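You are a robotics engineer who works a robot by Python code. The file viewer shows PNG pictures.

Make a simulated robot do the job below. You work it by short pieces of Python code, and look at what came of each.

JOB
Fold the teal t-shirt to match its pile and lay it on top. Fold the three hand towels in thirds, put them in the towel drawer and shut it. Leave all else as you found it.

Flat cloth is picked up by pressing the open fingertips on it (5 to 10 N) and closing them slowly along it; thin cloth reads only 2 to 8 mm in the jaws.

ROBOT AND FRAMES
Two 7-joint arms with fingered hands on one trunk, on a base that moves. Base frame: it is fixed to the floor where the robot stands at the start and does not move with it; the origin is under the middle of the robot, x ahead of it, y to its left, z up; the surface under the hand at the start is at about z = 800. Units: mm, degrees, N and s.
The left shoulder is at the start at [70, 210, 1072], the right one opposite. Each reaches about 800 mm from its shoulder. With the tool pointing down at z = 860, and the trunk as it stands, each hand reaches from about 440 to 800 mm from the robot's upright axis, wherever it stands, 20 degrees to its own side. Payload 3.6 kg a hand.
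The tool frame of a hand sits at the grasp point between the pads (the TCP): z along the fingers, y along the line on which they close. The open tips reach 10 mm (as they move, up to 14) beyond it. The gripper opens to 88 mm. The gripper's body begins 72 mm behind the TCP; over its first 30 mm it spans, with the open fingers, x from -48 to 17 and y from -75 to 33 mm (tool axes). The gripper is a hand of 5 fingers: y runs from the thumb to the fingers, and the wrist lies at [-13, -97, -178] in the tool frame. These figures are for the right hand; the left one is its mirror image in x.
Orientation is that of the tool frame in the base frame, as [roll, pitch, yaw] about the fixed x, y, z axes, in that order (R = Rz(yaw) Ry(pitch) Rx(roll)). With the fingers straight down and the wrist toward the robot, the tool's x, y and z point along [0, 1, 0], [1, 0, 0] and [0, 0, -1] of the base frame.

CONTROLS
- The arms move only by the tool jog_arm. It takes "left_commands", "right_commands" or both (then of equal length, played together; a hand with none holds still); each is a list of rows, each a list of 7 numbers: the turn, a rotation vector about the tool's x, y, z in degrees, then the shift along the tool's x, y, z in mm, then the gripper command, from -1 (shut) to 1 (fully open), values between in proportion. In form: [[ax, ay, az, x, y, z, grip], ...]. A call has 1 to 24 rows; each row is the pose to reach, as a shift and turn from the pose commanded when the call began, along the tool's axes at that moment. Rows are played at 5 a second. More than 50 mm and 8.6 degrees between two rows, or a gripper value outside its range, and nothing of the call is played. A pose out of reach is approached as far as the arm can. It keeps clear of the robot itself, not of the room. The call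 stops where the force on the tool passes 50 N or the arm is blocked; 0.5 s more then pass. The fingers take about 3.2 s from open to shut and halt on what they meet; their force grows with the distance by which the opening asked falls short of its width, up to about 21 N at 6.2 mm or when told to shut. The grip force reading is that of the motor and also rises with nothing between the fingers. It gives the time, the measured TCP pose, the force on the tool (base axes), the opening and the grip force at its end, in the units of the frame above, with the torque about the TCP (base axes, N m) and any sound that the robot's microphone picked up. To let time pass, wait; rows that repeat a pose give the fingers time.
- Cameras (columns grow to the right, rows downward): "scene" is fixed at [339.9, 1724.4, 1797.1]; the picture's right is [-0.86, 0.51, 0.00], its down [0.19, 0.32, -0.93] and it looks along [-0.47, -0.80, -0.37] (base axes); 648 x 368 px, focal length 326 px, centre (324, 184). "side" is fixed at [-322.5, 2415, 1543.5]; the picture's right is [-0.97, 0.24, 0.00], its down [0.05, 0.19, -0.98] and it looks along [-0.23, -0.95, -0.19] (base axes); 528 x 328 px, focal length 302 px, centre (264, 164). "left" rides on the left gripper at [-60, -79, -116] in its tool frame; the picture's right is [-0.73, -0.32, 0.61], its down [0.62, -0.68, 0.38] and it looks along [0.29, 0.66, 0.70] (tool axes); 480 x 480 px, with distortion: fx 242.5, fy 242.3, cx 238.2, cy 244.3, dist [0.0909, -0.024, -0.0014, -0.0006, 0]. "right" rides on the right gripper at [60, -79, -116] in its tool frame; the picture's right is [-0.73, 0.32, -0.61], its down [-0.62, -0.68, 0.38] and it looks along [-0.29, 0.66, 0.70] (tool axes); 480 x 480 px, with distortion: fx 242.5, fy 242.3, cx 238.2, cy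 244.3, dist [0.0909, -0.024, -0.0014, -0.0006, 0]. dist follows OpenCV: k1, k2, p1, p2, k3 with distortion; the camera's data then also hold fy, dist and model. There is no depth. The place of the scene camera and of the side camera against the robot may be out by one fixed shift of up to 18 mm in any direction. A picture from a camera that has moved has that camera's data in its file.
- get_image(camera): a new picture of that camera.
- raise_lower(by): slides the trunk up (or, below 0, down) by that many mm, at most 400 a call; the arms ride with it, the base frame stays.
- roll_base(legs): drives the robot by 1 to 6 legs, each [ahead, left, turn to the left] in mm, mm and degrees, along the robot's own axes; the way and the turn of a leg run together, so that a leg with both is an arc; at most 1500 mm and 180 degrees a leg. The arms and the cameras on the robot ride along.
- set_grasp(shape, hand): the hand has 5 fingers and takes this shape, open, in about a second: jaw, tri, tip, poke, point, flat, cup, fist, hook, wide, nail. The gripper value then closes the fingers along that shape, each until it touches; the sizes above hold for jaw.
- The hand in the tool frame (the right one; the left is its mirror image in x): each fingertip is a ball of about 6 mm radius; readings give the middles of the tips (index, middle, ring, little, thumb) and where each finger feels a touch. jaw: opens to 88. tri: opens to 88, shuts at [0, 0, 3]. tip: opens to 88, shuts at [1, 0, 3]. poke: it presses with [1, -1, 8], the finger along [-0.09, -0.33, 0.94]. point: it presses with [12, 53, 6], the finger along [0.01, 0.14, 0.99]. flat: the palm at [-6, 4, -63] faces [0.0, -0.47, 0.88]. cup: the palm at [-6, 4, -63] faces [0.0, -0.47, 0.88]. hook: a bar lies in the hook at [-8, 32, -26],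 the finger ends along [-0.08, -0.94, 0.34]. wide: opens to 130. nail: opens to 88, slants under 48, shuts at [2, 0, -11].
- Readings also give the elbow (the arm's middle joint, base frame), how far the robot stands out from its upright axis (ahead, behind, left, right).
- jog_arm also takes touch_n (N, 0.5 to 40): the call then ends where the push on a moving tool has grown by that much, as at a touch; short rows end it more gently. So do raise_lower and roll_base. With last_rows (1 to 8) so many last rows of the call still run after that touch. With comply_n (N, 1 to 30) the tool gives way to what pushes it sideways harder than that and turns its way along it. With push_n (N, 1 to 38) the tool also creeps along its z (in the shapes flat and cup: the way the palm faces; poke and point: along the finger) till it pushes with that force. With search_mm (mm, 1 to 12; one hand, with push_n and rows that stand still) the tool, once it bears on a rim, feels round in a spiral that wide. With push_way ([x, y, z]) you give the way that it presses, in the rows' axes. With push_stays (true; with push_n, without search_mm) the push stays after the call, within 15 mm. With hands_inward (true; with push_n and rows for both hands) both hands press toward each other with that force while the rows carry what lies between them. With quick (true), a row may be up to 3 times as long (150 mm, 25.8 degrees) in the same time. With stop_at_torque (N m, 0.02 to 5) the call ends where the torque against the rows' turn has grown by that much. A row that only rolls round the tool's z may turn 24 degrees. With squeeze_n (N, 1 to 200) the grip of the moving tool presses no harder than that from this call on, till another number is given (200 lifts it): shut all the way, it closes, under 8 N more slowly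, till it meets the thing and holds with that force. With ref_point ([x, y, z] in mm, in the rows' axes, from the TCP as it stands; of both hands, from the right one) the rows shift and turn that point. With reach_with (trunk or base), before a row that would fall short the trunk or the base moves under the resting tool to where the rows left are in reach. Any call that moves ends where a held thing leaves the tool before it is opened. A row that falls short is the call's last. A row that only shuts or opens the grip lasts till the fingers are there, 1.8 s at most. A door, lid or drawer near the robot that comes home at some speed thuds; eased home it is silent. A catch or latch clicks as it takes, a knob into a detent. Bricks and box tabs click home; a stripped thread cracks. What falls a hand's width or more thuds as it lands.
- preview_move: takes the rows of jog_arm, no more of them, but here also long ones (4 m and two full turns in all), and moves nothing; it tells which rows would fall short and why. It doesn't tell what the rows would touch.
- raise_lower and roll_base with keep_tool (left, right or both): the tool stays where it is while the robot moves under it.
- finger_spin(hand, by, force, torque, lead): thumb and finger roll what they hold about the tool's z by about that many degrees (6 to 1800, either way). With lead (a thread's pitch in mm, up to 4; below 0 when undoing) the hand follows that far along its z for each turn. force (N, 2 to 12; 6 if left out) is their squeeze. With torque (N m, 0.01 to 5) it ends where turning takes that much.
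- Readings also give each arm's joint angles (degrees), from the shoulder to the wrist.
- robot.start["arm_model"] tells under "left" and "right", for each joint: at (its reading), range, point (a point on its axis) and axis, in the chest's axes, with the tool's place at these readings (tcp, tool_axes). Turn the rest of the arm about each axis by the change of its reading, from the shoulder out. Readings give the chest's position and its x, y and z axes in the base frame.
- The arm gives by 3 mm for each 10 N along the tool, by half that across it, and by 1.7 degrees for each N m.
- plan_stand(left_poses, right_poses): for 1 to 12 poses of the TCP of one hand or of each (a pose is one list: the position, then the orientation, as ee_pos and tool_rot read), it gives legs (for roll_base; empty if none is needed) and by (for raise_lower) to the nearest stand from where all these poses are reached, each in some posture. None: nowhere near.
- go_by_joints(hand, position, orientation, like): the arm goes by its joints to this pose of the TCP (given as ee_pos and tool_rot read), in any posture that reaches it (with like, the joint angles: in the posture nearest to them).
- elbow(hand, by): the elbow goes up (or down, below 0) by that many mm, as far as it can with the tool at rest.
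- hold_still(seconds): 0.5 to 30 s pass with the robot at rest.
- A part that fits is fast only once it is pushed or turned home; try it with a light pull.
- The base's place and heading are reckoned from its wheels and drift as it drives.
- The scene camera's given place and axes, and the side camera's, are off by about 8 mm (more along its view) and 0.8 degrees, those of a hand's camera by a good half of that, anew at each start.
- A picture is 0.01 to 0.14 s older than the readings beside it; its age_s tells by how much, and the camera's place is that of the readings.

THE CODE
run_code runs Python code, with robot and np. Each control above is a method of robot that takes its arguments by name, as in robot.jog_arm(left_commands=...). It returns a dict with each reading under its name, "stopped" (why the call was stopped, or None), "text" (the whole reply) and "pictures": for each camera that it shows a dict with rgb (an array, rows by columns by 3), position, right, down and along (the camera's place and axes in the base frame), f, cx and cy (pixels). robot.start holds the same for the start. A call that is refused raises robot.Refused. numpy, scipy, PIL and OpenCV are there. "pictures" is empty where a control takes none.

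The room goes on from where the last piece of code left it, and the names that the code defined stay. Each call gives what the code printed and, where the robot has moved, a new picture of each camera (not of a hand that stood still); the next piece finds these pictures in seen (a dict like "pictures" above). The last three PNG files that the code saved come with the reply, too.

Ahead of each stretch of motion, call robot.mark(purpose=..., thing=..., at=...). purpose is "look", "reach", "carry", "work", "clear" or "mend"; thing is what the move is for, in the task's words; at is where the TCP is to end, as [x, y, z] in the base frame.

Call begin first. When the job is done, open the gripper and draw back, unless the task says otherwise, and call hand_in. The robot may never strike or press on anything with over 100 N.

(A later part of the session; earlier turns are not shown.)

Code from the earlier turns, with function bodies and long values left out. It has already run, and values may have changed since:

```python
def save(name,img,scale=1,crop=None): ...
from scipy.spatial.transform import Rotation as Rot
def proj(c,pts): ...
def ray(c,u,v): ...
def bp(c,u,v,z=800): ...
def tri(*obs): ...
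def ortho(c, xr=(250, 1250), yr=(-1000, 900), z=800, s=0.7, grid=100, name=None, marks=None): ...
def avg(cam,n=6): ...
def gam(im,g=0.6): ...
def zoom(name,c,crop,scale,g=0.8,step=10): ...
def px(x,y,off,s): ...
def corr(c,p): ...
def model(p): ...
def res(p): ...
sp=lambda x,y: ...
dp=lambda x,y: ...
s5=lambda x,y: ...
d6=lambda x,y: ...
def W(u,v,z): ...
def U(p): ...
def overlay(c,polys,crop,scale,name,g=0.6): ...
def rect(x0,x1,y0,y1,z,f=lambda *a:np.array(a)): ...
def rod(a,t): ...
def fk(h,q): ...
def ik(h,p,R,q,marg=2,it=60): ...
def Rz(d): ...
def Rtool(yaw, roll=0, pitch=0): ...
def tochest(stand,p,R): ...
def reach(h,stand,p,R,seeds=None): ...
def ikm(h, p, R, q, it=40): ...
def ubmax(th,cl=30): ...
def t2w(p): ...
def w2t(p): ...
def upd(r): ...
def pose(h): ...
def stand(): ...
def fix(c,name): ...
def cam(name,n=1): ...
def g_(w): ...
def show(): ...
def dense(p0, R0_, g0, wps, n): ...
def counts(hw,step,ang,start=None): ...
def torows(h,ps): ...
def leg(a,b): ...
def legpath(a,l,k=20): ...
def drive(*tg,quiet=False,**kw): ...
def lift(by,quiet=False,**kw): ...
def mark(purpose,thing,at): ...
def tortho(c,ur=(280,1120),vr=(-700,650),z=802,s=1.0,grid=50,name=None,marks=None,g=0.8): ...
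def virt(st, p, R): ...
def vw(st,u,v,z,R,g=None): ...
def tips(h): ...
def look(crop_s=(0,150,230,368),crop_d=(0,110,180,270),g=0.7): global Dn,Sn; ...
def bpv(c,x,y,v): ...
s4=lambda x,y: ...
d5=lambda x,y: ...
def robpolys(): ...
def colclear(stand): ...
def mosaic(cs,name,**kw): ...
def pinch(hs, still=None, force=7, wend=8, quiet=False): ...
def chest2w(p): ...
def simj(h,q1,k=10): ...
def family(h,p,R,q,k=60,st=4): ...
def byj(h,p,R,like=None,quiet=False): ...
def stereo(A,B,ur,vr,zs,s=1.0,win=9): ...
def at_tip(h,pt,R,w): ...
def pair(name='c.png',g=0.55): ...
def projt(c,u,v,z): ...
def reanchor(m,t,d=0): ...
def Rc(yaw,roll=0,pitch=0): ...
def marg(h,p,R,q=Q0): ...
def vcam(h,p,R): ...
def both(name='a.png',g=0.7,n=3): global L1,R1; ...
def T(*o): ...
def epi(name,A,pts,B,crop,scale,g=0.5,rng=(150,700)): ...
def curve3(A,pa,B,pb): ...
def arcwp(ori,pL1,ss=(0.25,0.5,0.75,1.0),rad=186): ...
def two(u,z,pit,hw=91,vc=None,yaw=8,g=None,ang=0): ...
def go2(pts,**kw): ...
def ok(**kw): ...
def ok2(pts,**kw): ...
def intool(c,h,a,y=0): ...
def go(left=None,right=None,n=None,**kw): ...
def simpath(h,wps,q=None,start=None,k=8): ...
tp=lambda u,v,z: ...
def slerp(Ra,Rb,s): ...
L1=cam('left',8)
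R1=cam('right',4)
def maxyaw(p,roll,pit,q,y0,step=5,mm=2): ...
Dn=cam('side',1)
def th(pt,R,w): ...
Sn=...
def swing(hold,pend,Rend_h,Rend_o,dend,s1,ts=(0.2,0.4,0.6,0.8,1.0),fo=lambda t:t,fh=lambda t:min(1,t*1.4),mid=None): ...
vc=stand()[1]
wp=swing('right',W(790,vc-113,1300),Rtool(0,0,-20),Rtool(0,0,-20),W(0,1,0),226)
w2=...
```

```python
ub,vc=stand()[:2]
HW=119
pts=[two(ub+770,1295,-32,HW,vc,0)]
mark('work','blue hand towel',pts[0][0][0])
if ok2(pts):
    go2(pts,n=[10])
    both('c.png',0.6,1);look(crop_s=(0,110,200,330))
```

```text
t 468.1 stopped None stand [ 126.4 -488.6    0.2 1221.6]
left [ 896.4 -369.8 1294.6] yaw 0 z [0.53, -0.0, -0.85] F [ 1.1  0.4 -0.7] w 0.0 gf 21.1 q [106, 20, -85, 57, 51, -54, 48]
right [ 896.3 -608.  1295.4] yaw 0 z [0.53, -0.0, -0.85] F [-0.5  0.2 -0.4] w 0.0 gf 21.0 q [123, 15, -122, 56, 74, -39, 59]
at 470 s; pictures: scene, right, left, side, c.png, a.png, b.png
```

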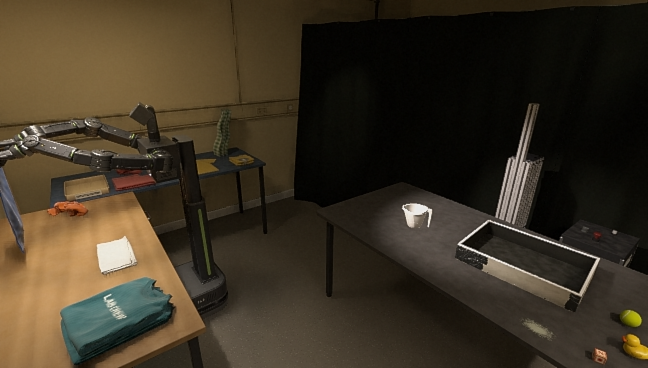

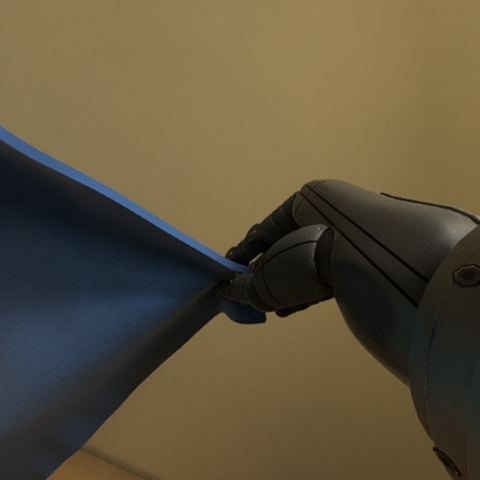

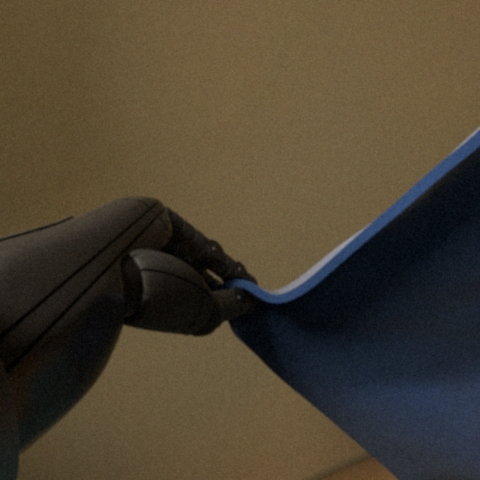

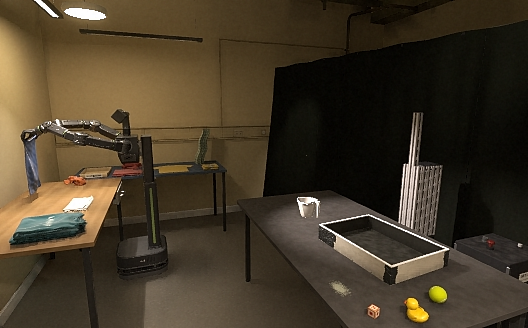

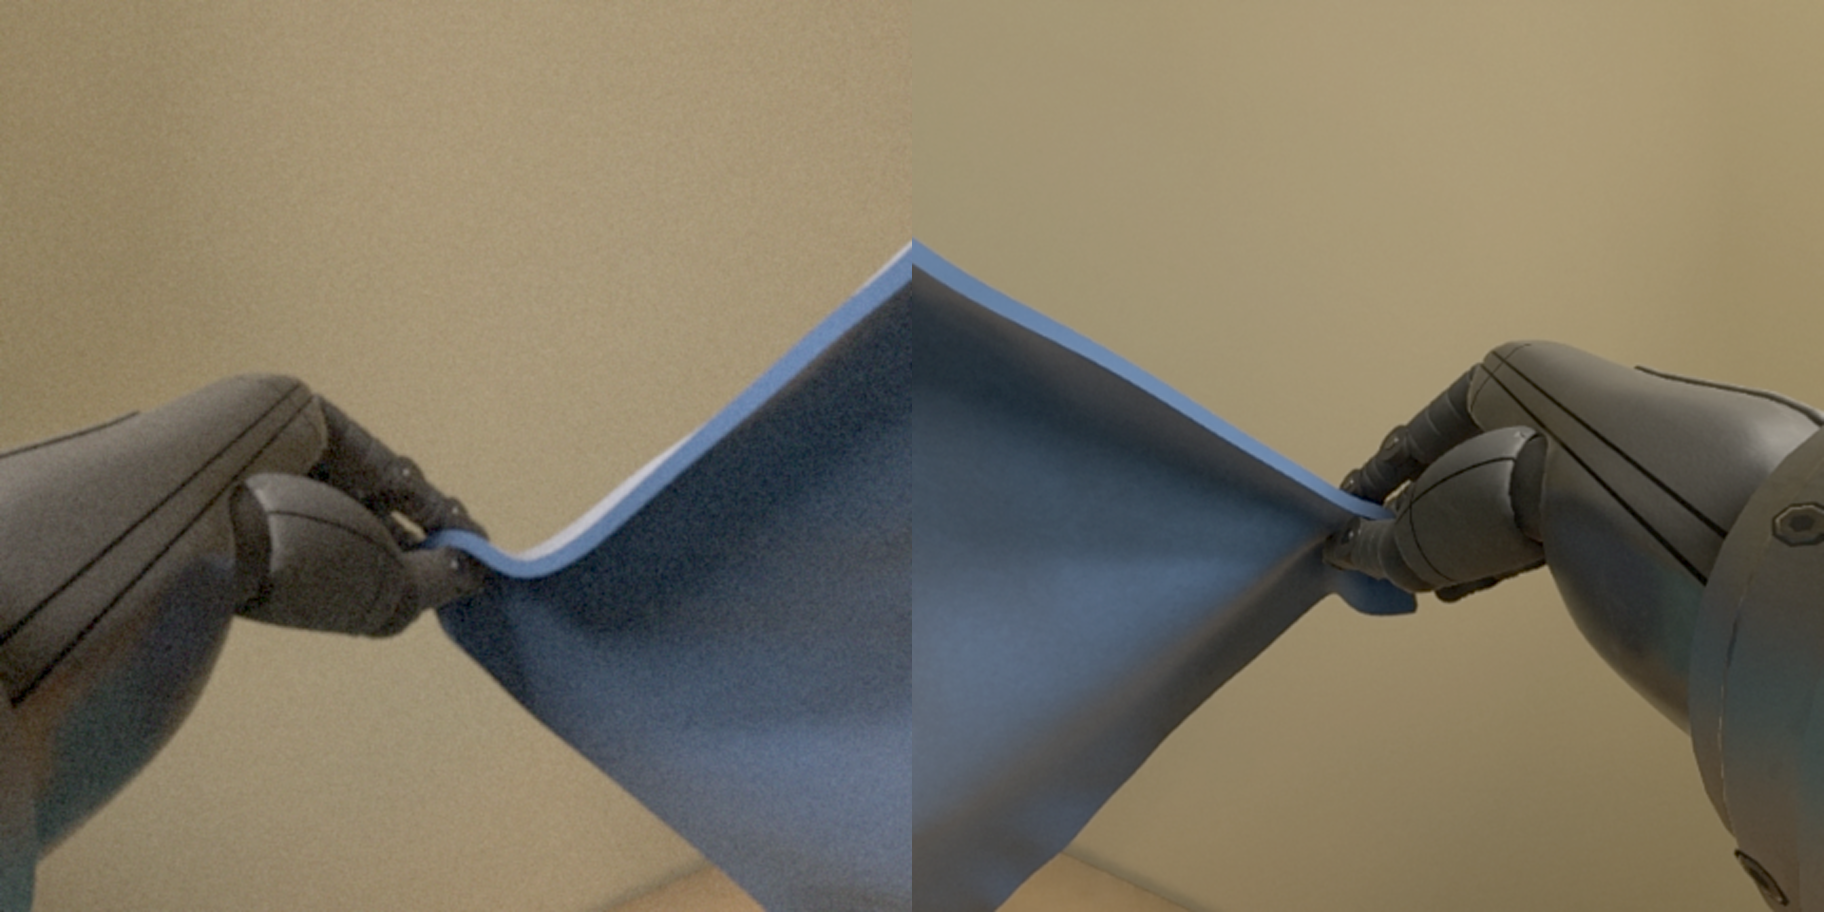

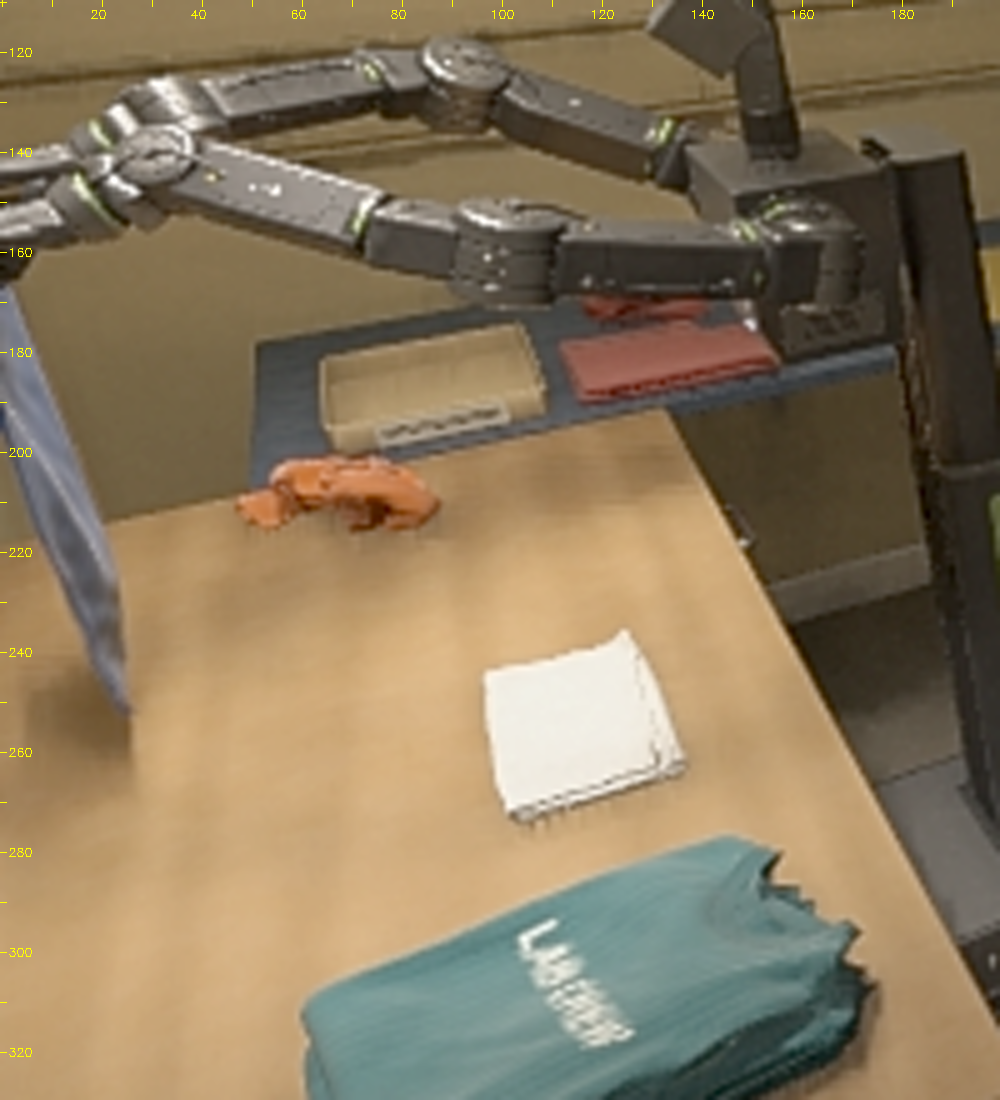

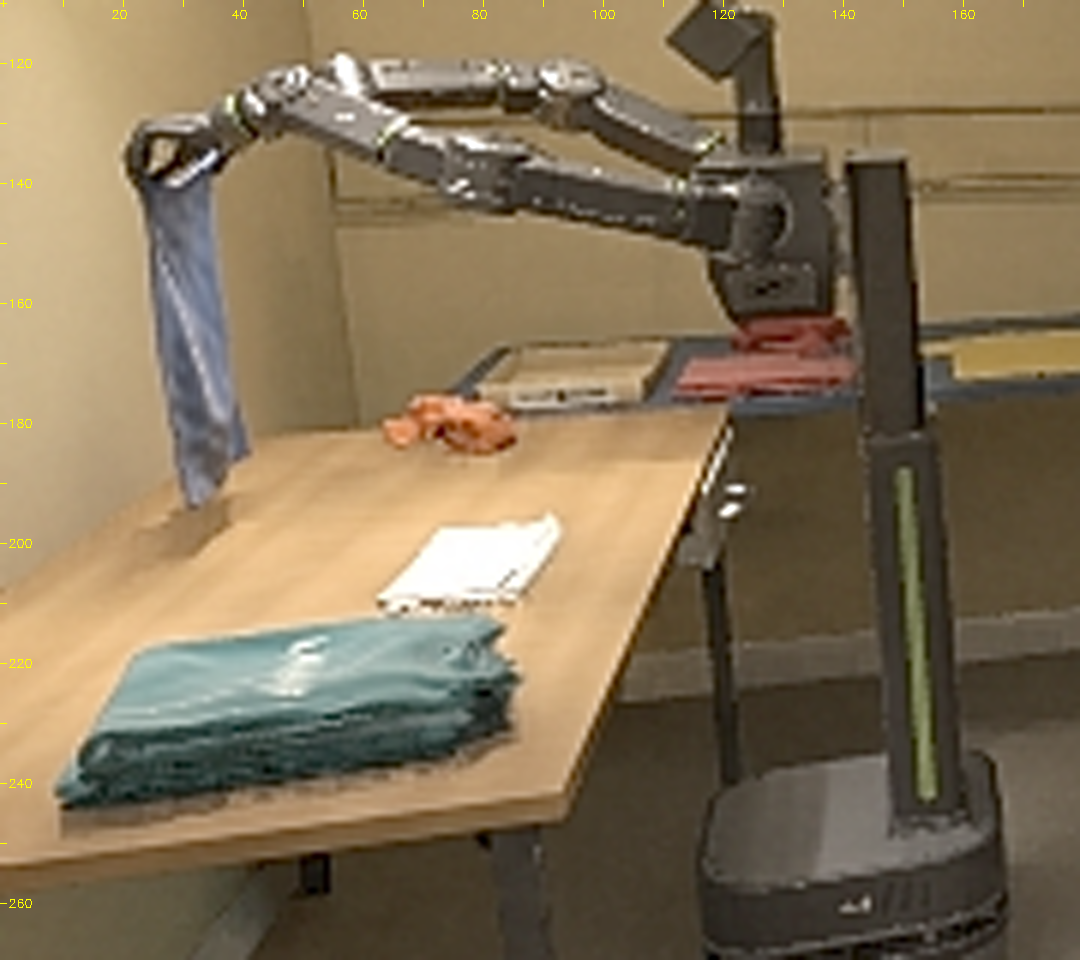

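```python
HW=120.5
pts=[two(ub+752,1240,-32,HW,vc,0),two(ub+650,1192,-28,HW,vc,0),two(ub+540,1105,-18,HW,vc,0),two(ub+435,985,-6,HW,vc,0)]
mark('work','blue hand towel',pts[-1][0][0])
if ok2(pts):
    go2(pts,n=[2,5,6,6])
    both('c.png',0.6,1);look(crop_s=(0,150,200,330))
```

```text
t 475.7 stopped None stand [ 126.4 -488.6    0.2 1220.9]
left [ 562.9 -368.7  983.5] yaw 0 z [0.11, -0.0, -0.99] F [ 0.4 -0.3  0.6] w 0.0 gf 20.7 q [105, 43, -122, 138, 36, -76, 109]
right [ 562.5 -608.4  983.5] yaw -0 z [0.1, 0.0, -0.99] F [0.1 0.1 0.3] w 0.0 gf 21.1 q [114, 37, -132, 138, 37, -70, 117]
at 476 s; pictures: scene, right, left, side, c.png, a.png, b.png
```

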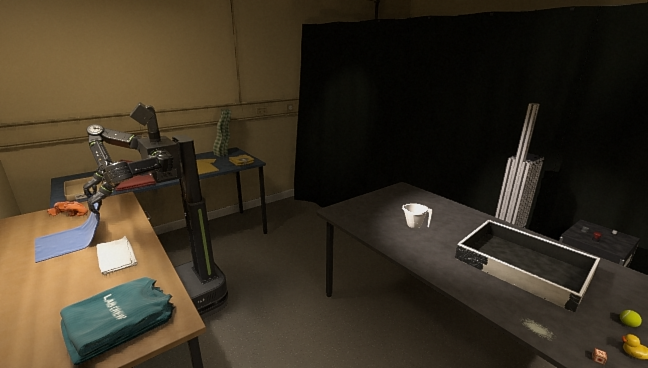

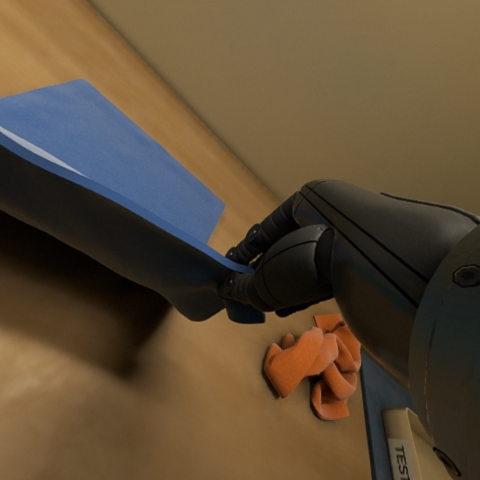

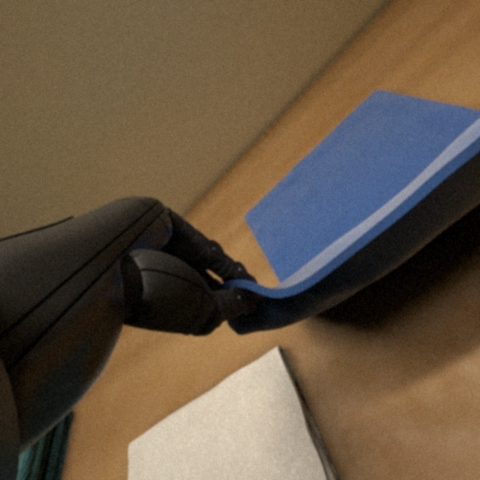

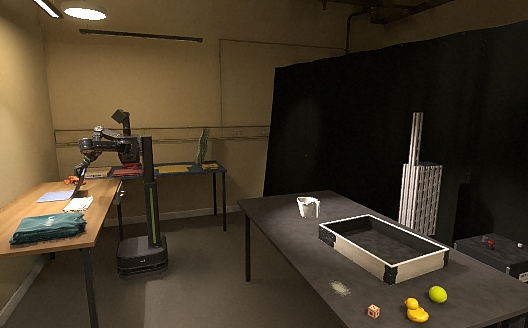

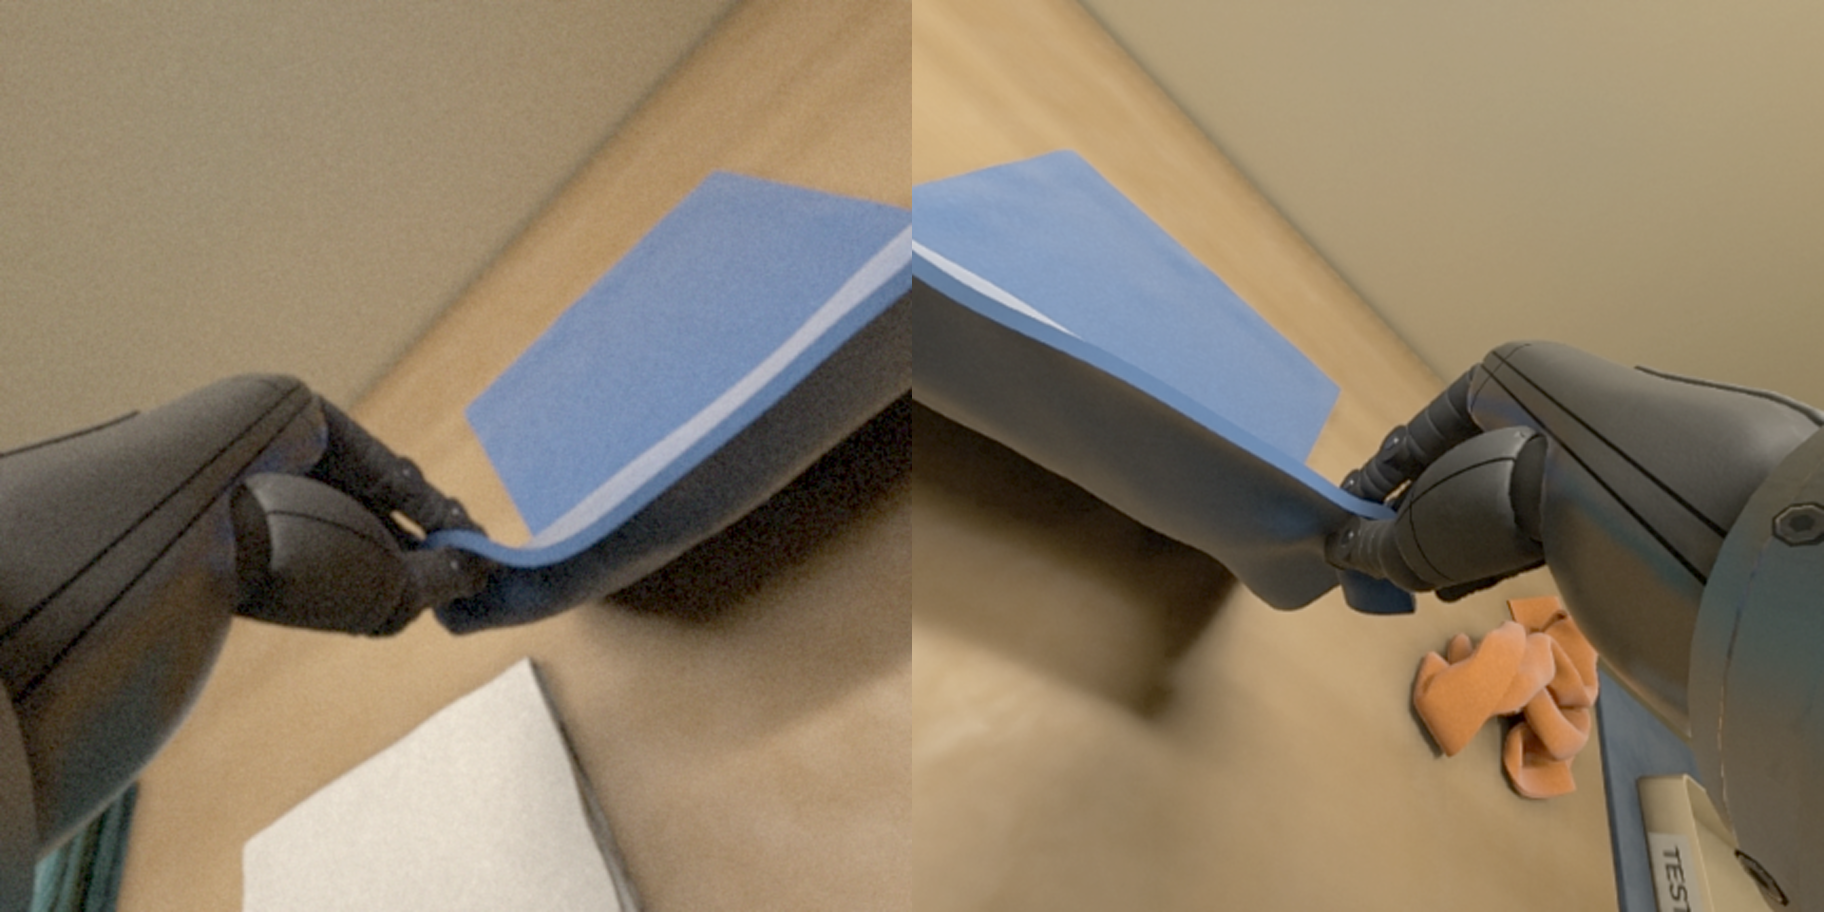

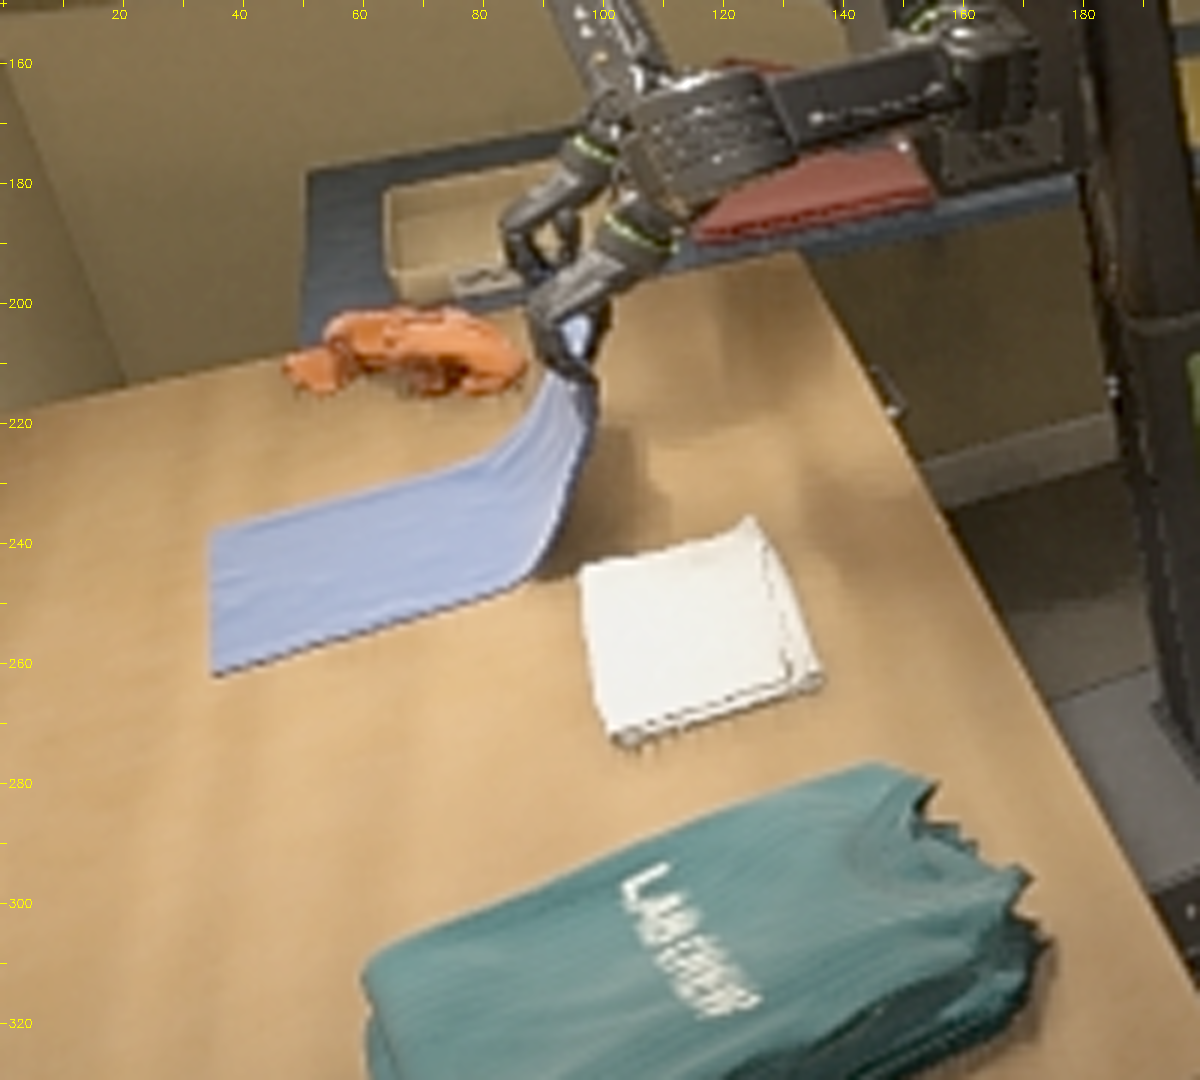

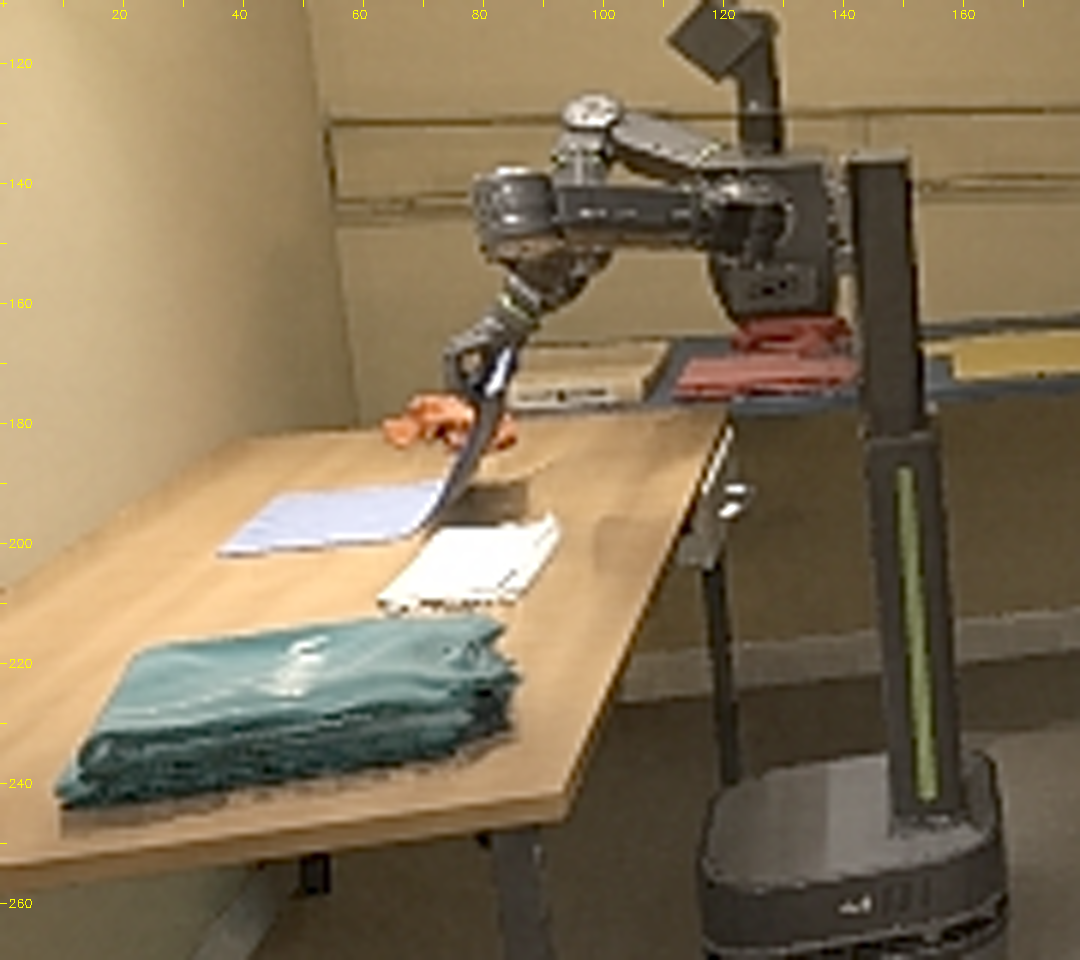

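```python
both('c.png',0.6,3)
print('FL',T((L1,244.5,217),(R1,84,79)),U(bp(L1,244.5,217,804)).round(),U(bp(R1,84,79,804)).round())
print('FR',T((L1,377,90),(R1,225,205)),U(bp(L1,377,90,804)).round(),U(bp(R1,225,205,804)).round())
print('left edge',U(bp(L1,279,280,804)).round(),U(bp(R1,0,98,804)).round(),'right edge',U(bp(R1,208,243,804)).round(),U(bp(L1,479,111,804)).round())
mosaic([L1,R1],'a.png',ur=(420,950),vr=(-750,-200),z=804,s=2,g=0.7)
```

```text
FL (array([ 881.7, -328.3,  791.2]), array([2., 2.])) [ 861. -333.  804.] [ 867. -337.  804.]
FR (array([ 876. , -631.2,  800.8]), array([0.3, 0.3])) [ 871. -629.  804.] [ 872. -630.  804.]
left edge [ 688. -336.  804.] [ 728. -338.  804.] right edge [ 757. -636.  804.] [ 709. -634.  804.]
at 476 s; pictures: c.png
```

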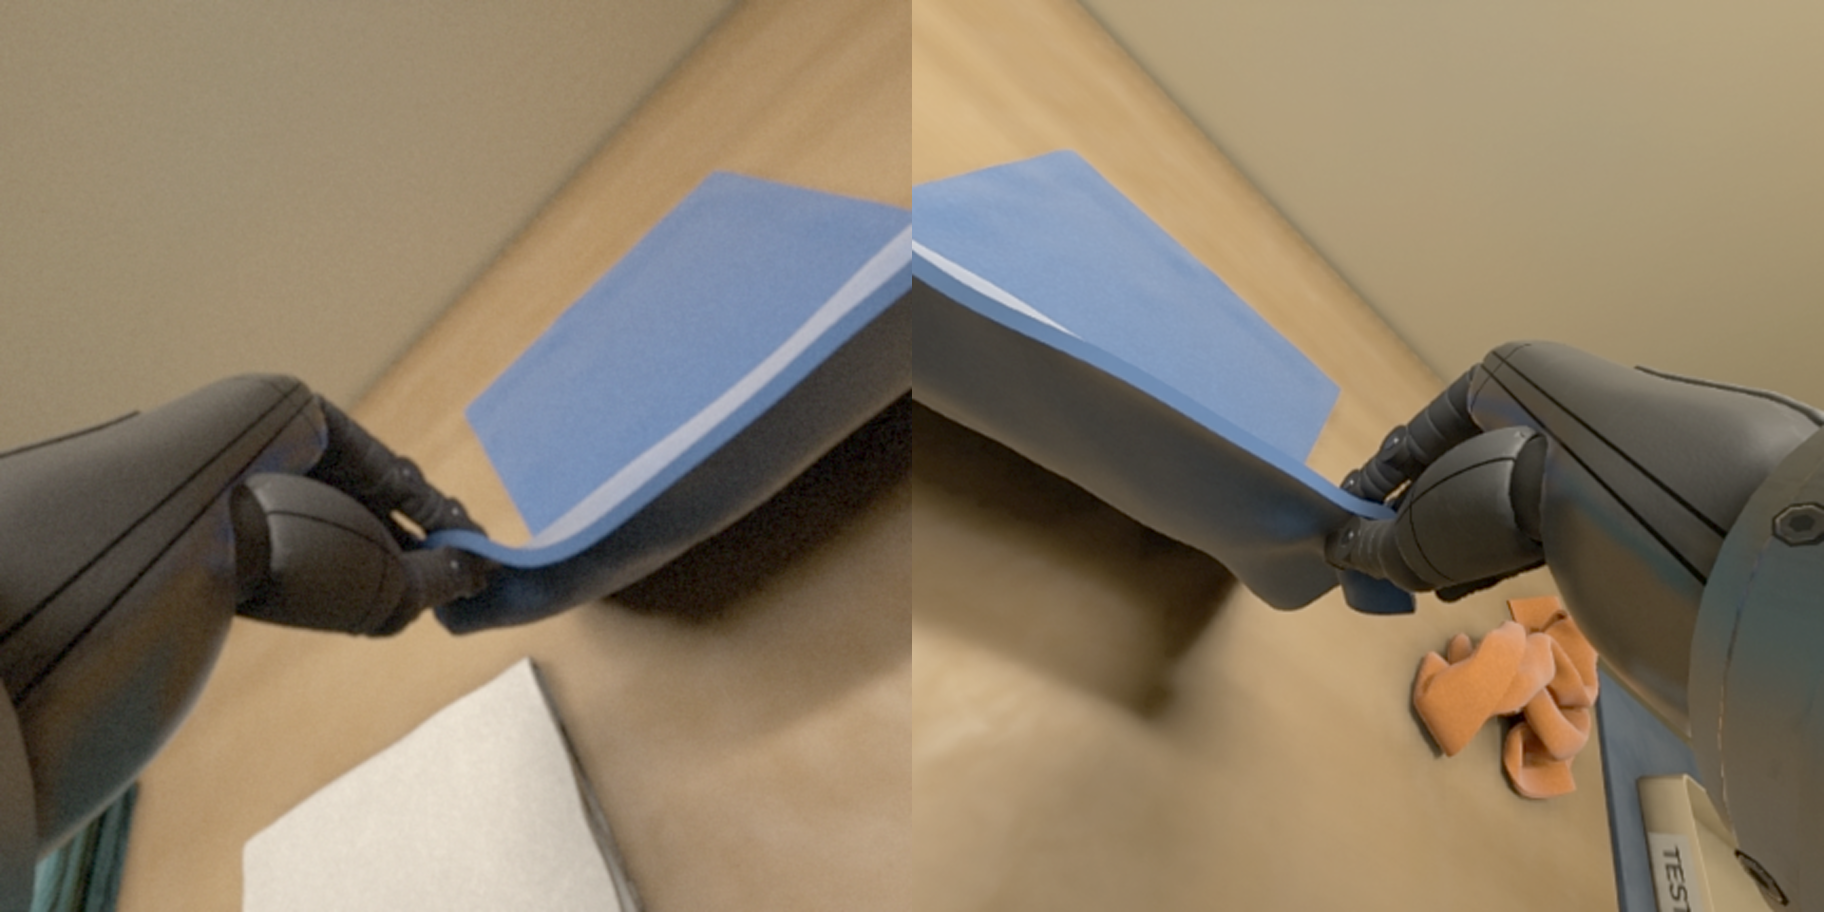

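```python
def atv(c,a,v):
    o=U(c['position']);d=U(c['position']+ray(c,*a))-o;return (o+d*(v-o[1])/d[1]).round()
print('hang1',atv(Sn,(52,244.5),-338),'hang2',atv(Sn,(25.5,252.5),-338),'side',atv(Dn,(32,194),-338),atv(Dn,(47.5,192),-338))
print('table check',atv(Sn,(35,262),-335),atv(Dn,(36,202),-335))
zoom('a.png',L1,(190,240,350,360),7,0.5);zoom('b.png',R1,(150,230,310,350),7,0.5)
for a in[(222,286),(235,283),(250,287)]:print('L',a,intool(L1,'left',a,-2))
for a in[(250,270),(235,266),(264,322)]:print('R',a,intool(R1,'right',a,-2))
```

```text
hang1 [ 781. -338.  866.] hang2 [ 888. -338.  860.] side [ 885. -338.  868.] [ 781. -338.  874.]
table check [ 867. -335.  796.] [ 866. -335.  801.]
L (222, 286) [ -3.  -2. -21.]
L (235, 283) [ -8.  -2. -15.]
L (250, 287) [-10.  -2.  -3.]
R (250, 270) [  4.  -2. -23.]
R (235, 266) [ 10.  -2. -18.]
R (264, 322) [-39.  -2.   9.]
at 476 s; pictures: a.png, b.png
```

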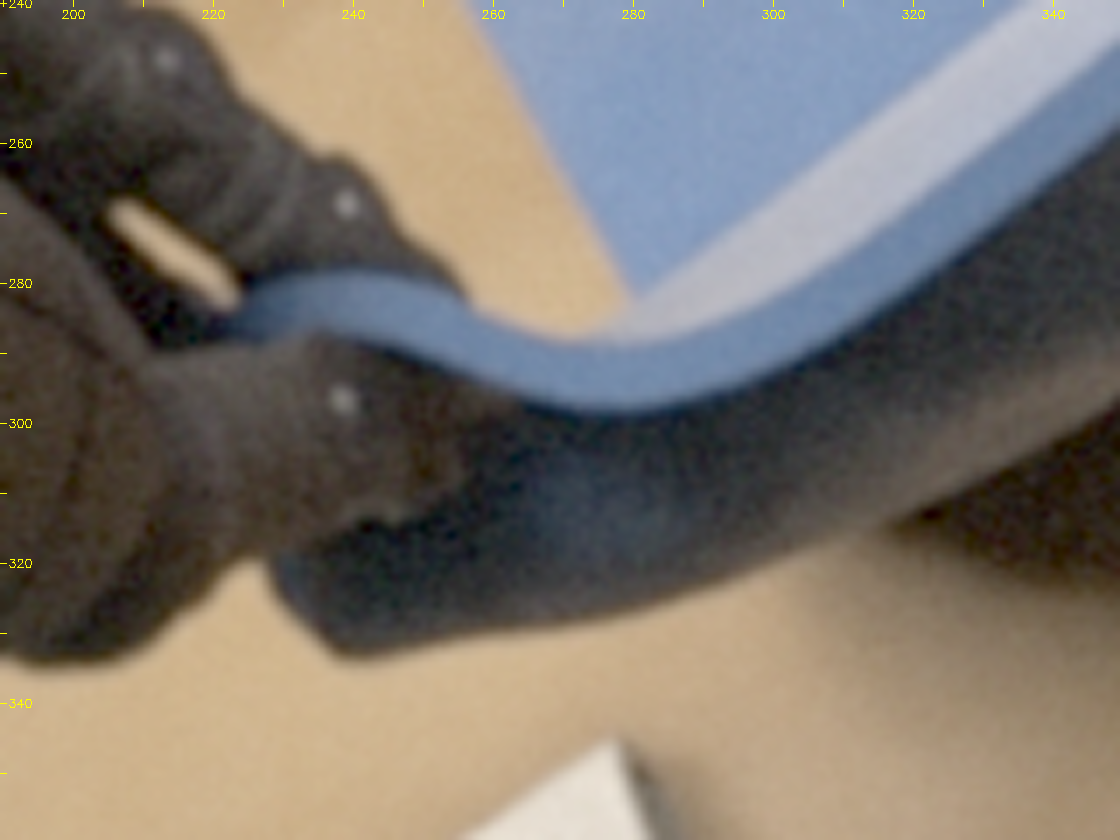

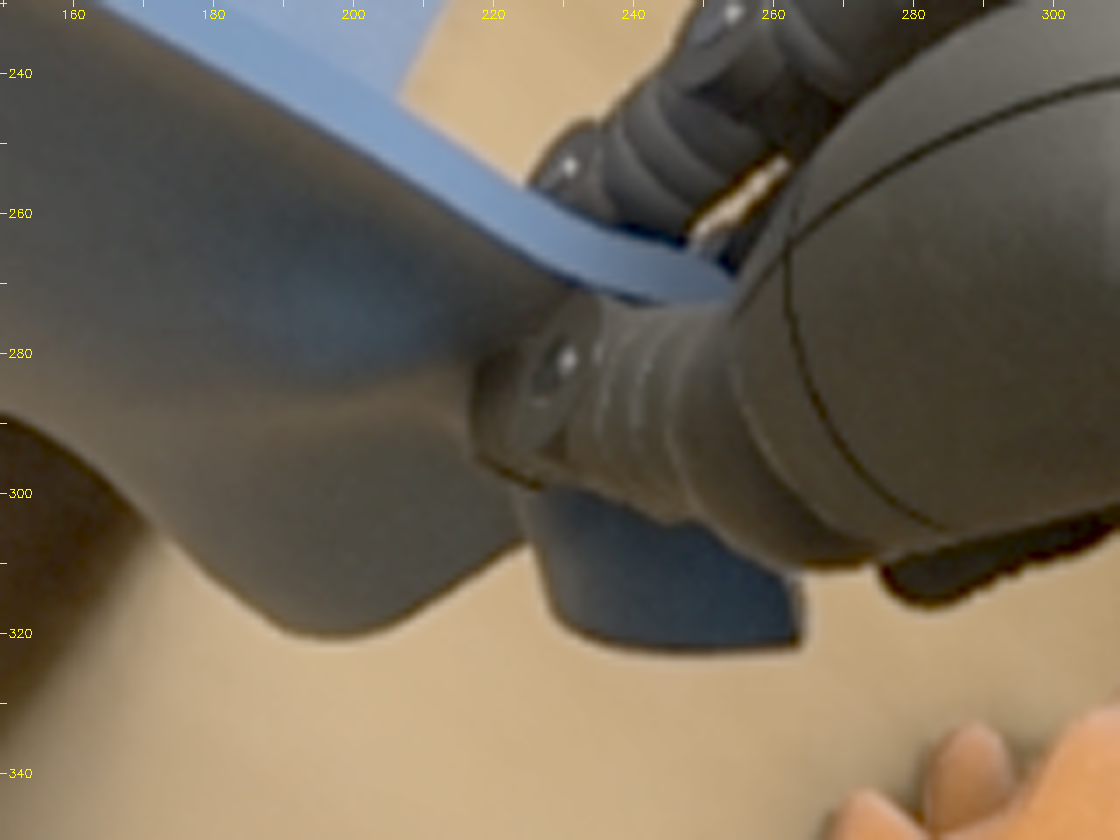

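```python
uF=868;du=uF-747;HW=119.5
vl=lambda u:-488.5+(u-562)*0.02
f1=[two(u+du,z,p,HW,vl(u+du),0,None,1.2) for u,z,p in[(452,930,-2),(470,908,4),(510,886,12),(538,856,20),(553,828,26)]]
rel=[two(u+du,z,p,h,vl(u+du),0,g_(w),1.2) for u,z,p,w,h in[(556,831,26,26,HW),(578,852,20,40,HW),(640,872,10,48,121),(712,848,1,48,122)]]
print(ok2(f1+rel+[two(uF-20,815,1.5,122,vl(uF),0,None,1.2)]))
mark('work','blue hand towel',f1[-1][0][0])
if ok2(f1):
    go2(f1,n=[3,2,3,3,3])
    both('c.png',0.6,1);look(crop_s=(0,150,200,330))
```

```text
left hand would fall short: row 15 (row 15: the arm is stretched; short by 5.0 mm and 0.0 degrees; the last pose is in reach with the trunk moved by -50.0 mm; with reach_with the robot looks for a place from which the rows are in reach)
False
t 479.1 stopped None stand [ 126.4 -488.6    0.2 1224.3]
left [ 671.7 -366.5  828.1] yaw 1 z [-0.44, -0.0, -0.9] F [-0.9 -0.6  0.4] w 0.0 gf 20.8 q [86, 24, -121, 76, 82, -51, 60]
right [ 677.3 -604.8  828.6] yaw 1 z [-0.44, -0.01, -0.9] F [-0.1 -0.5  1.6] w 0.0 gf 21.0 q [86, 22, -122, 74, 85, -50, 56]
at 480 s; pictures: scene, right, left, side, c.png, a.png, b.png
```

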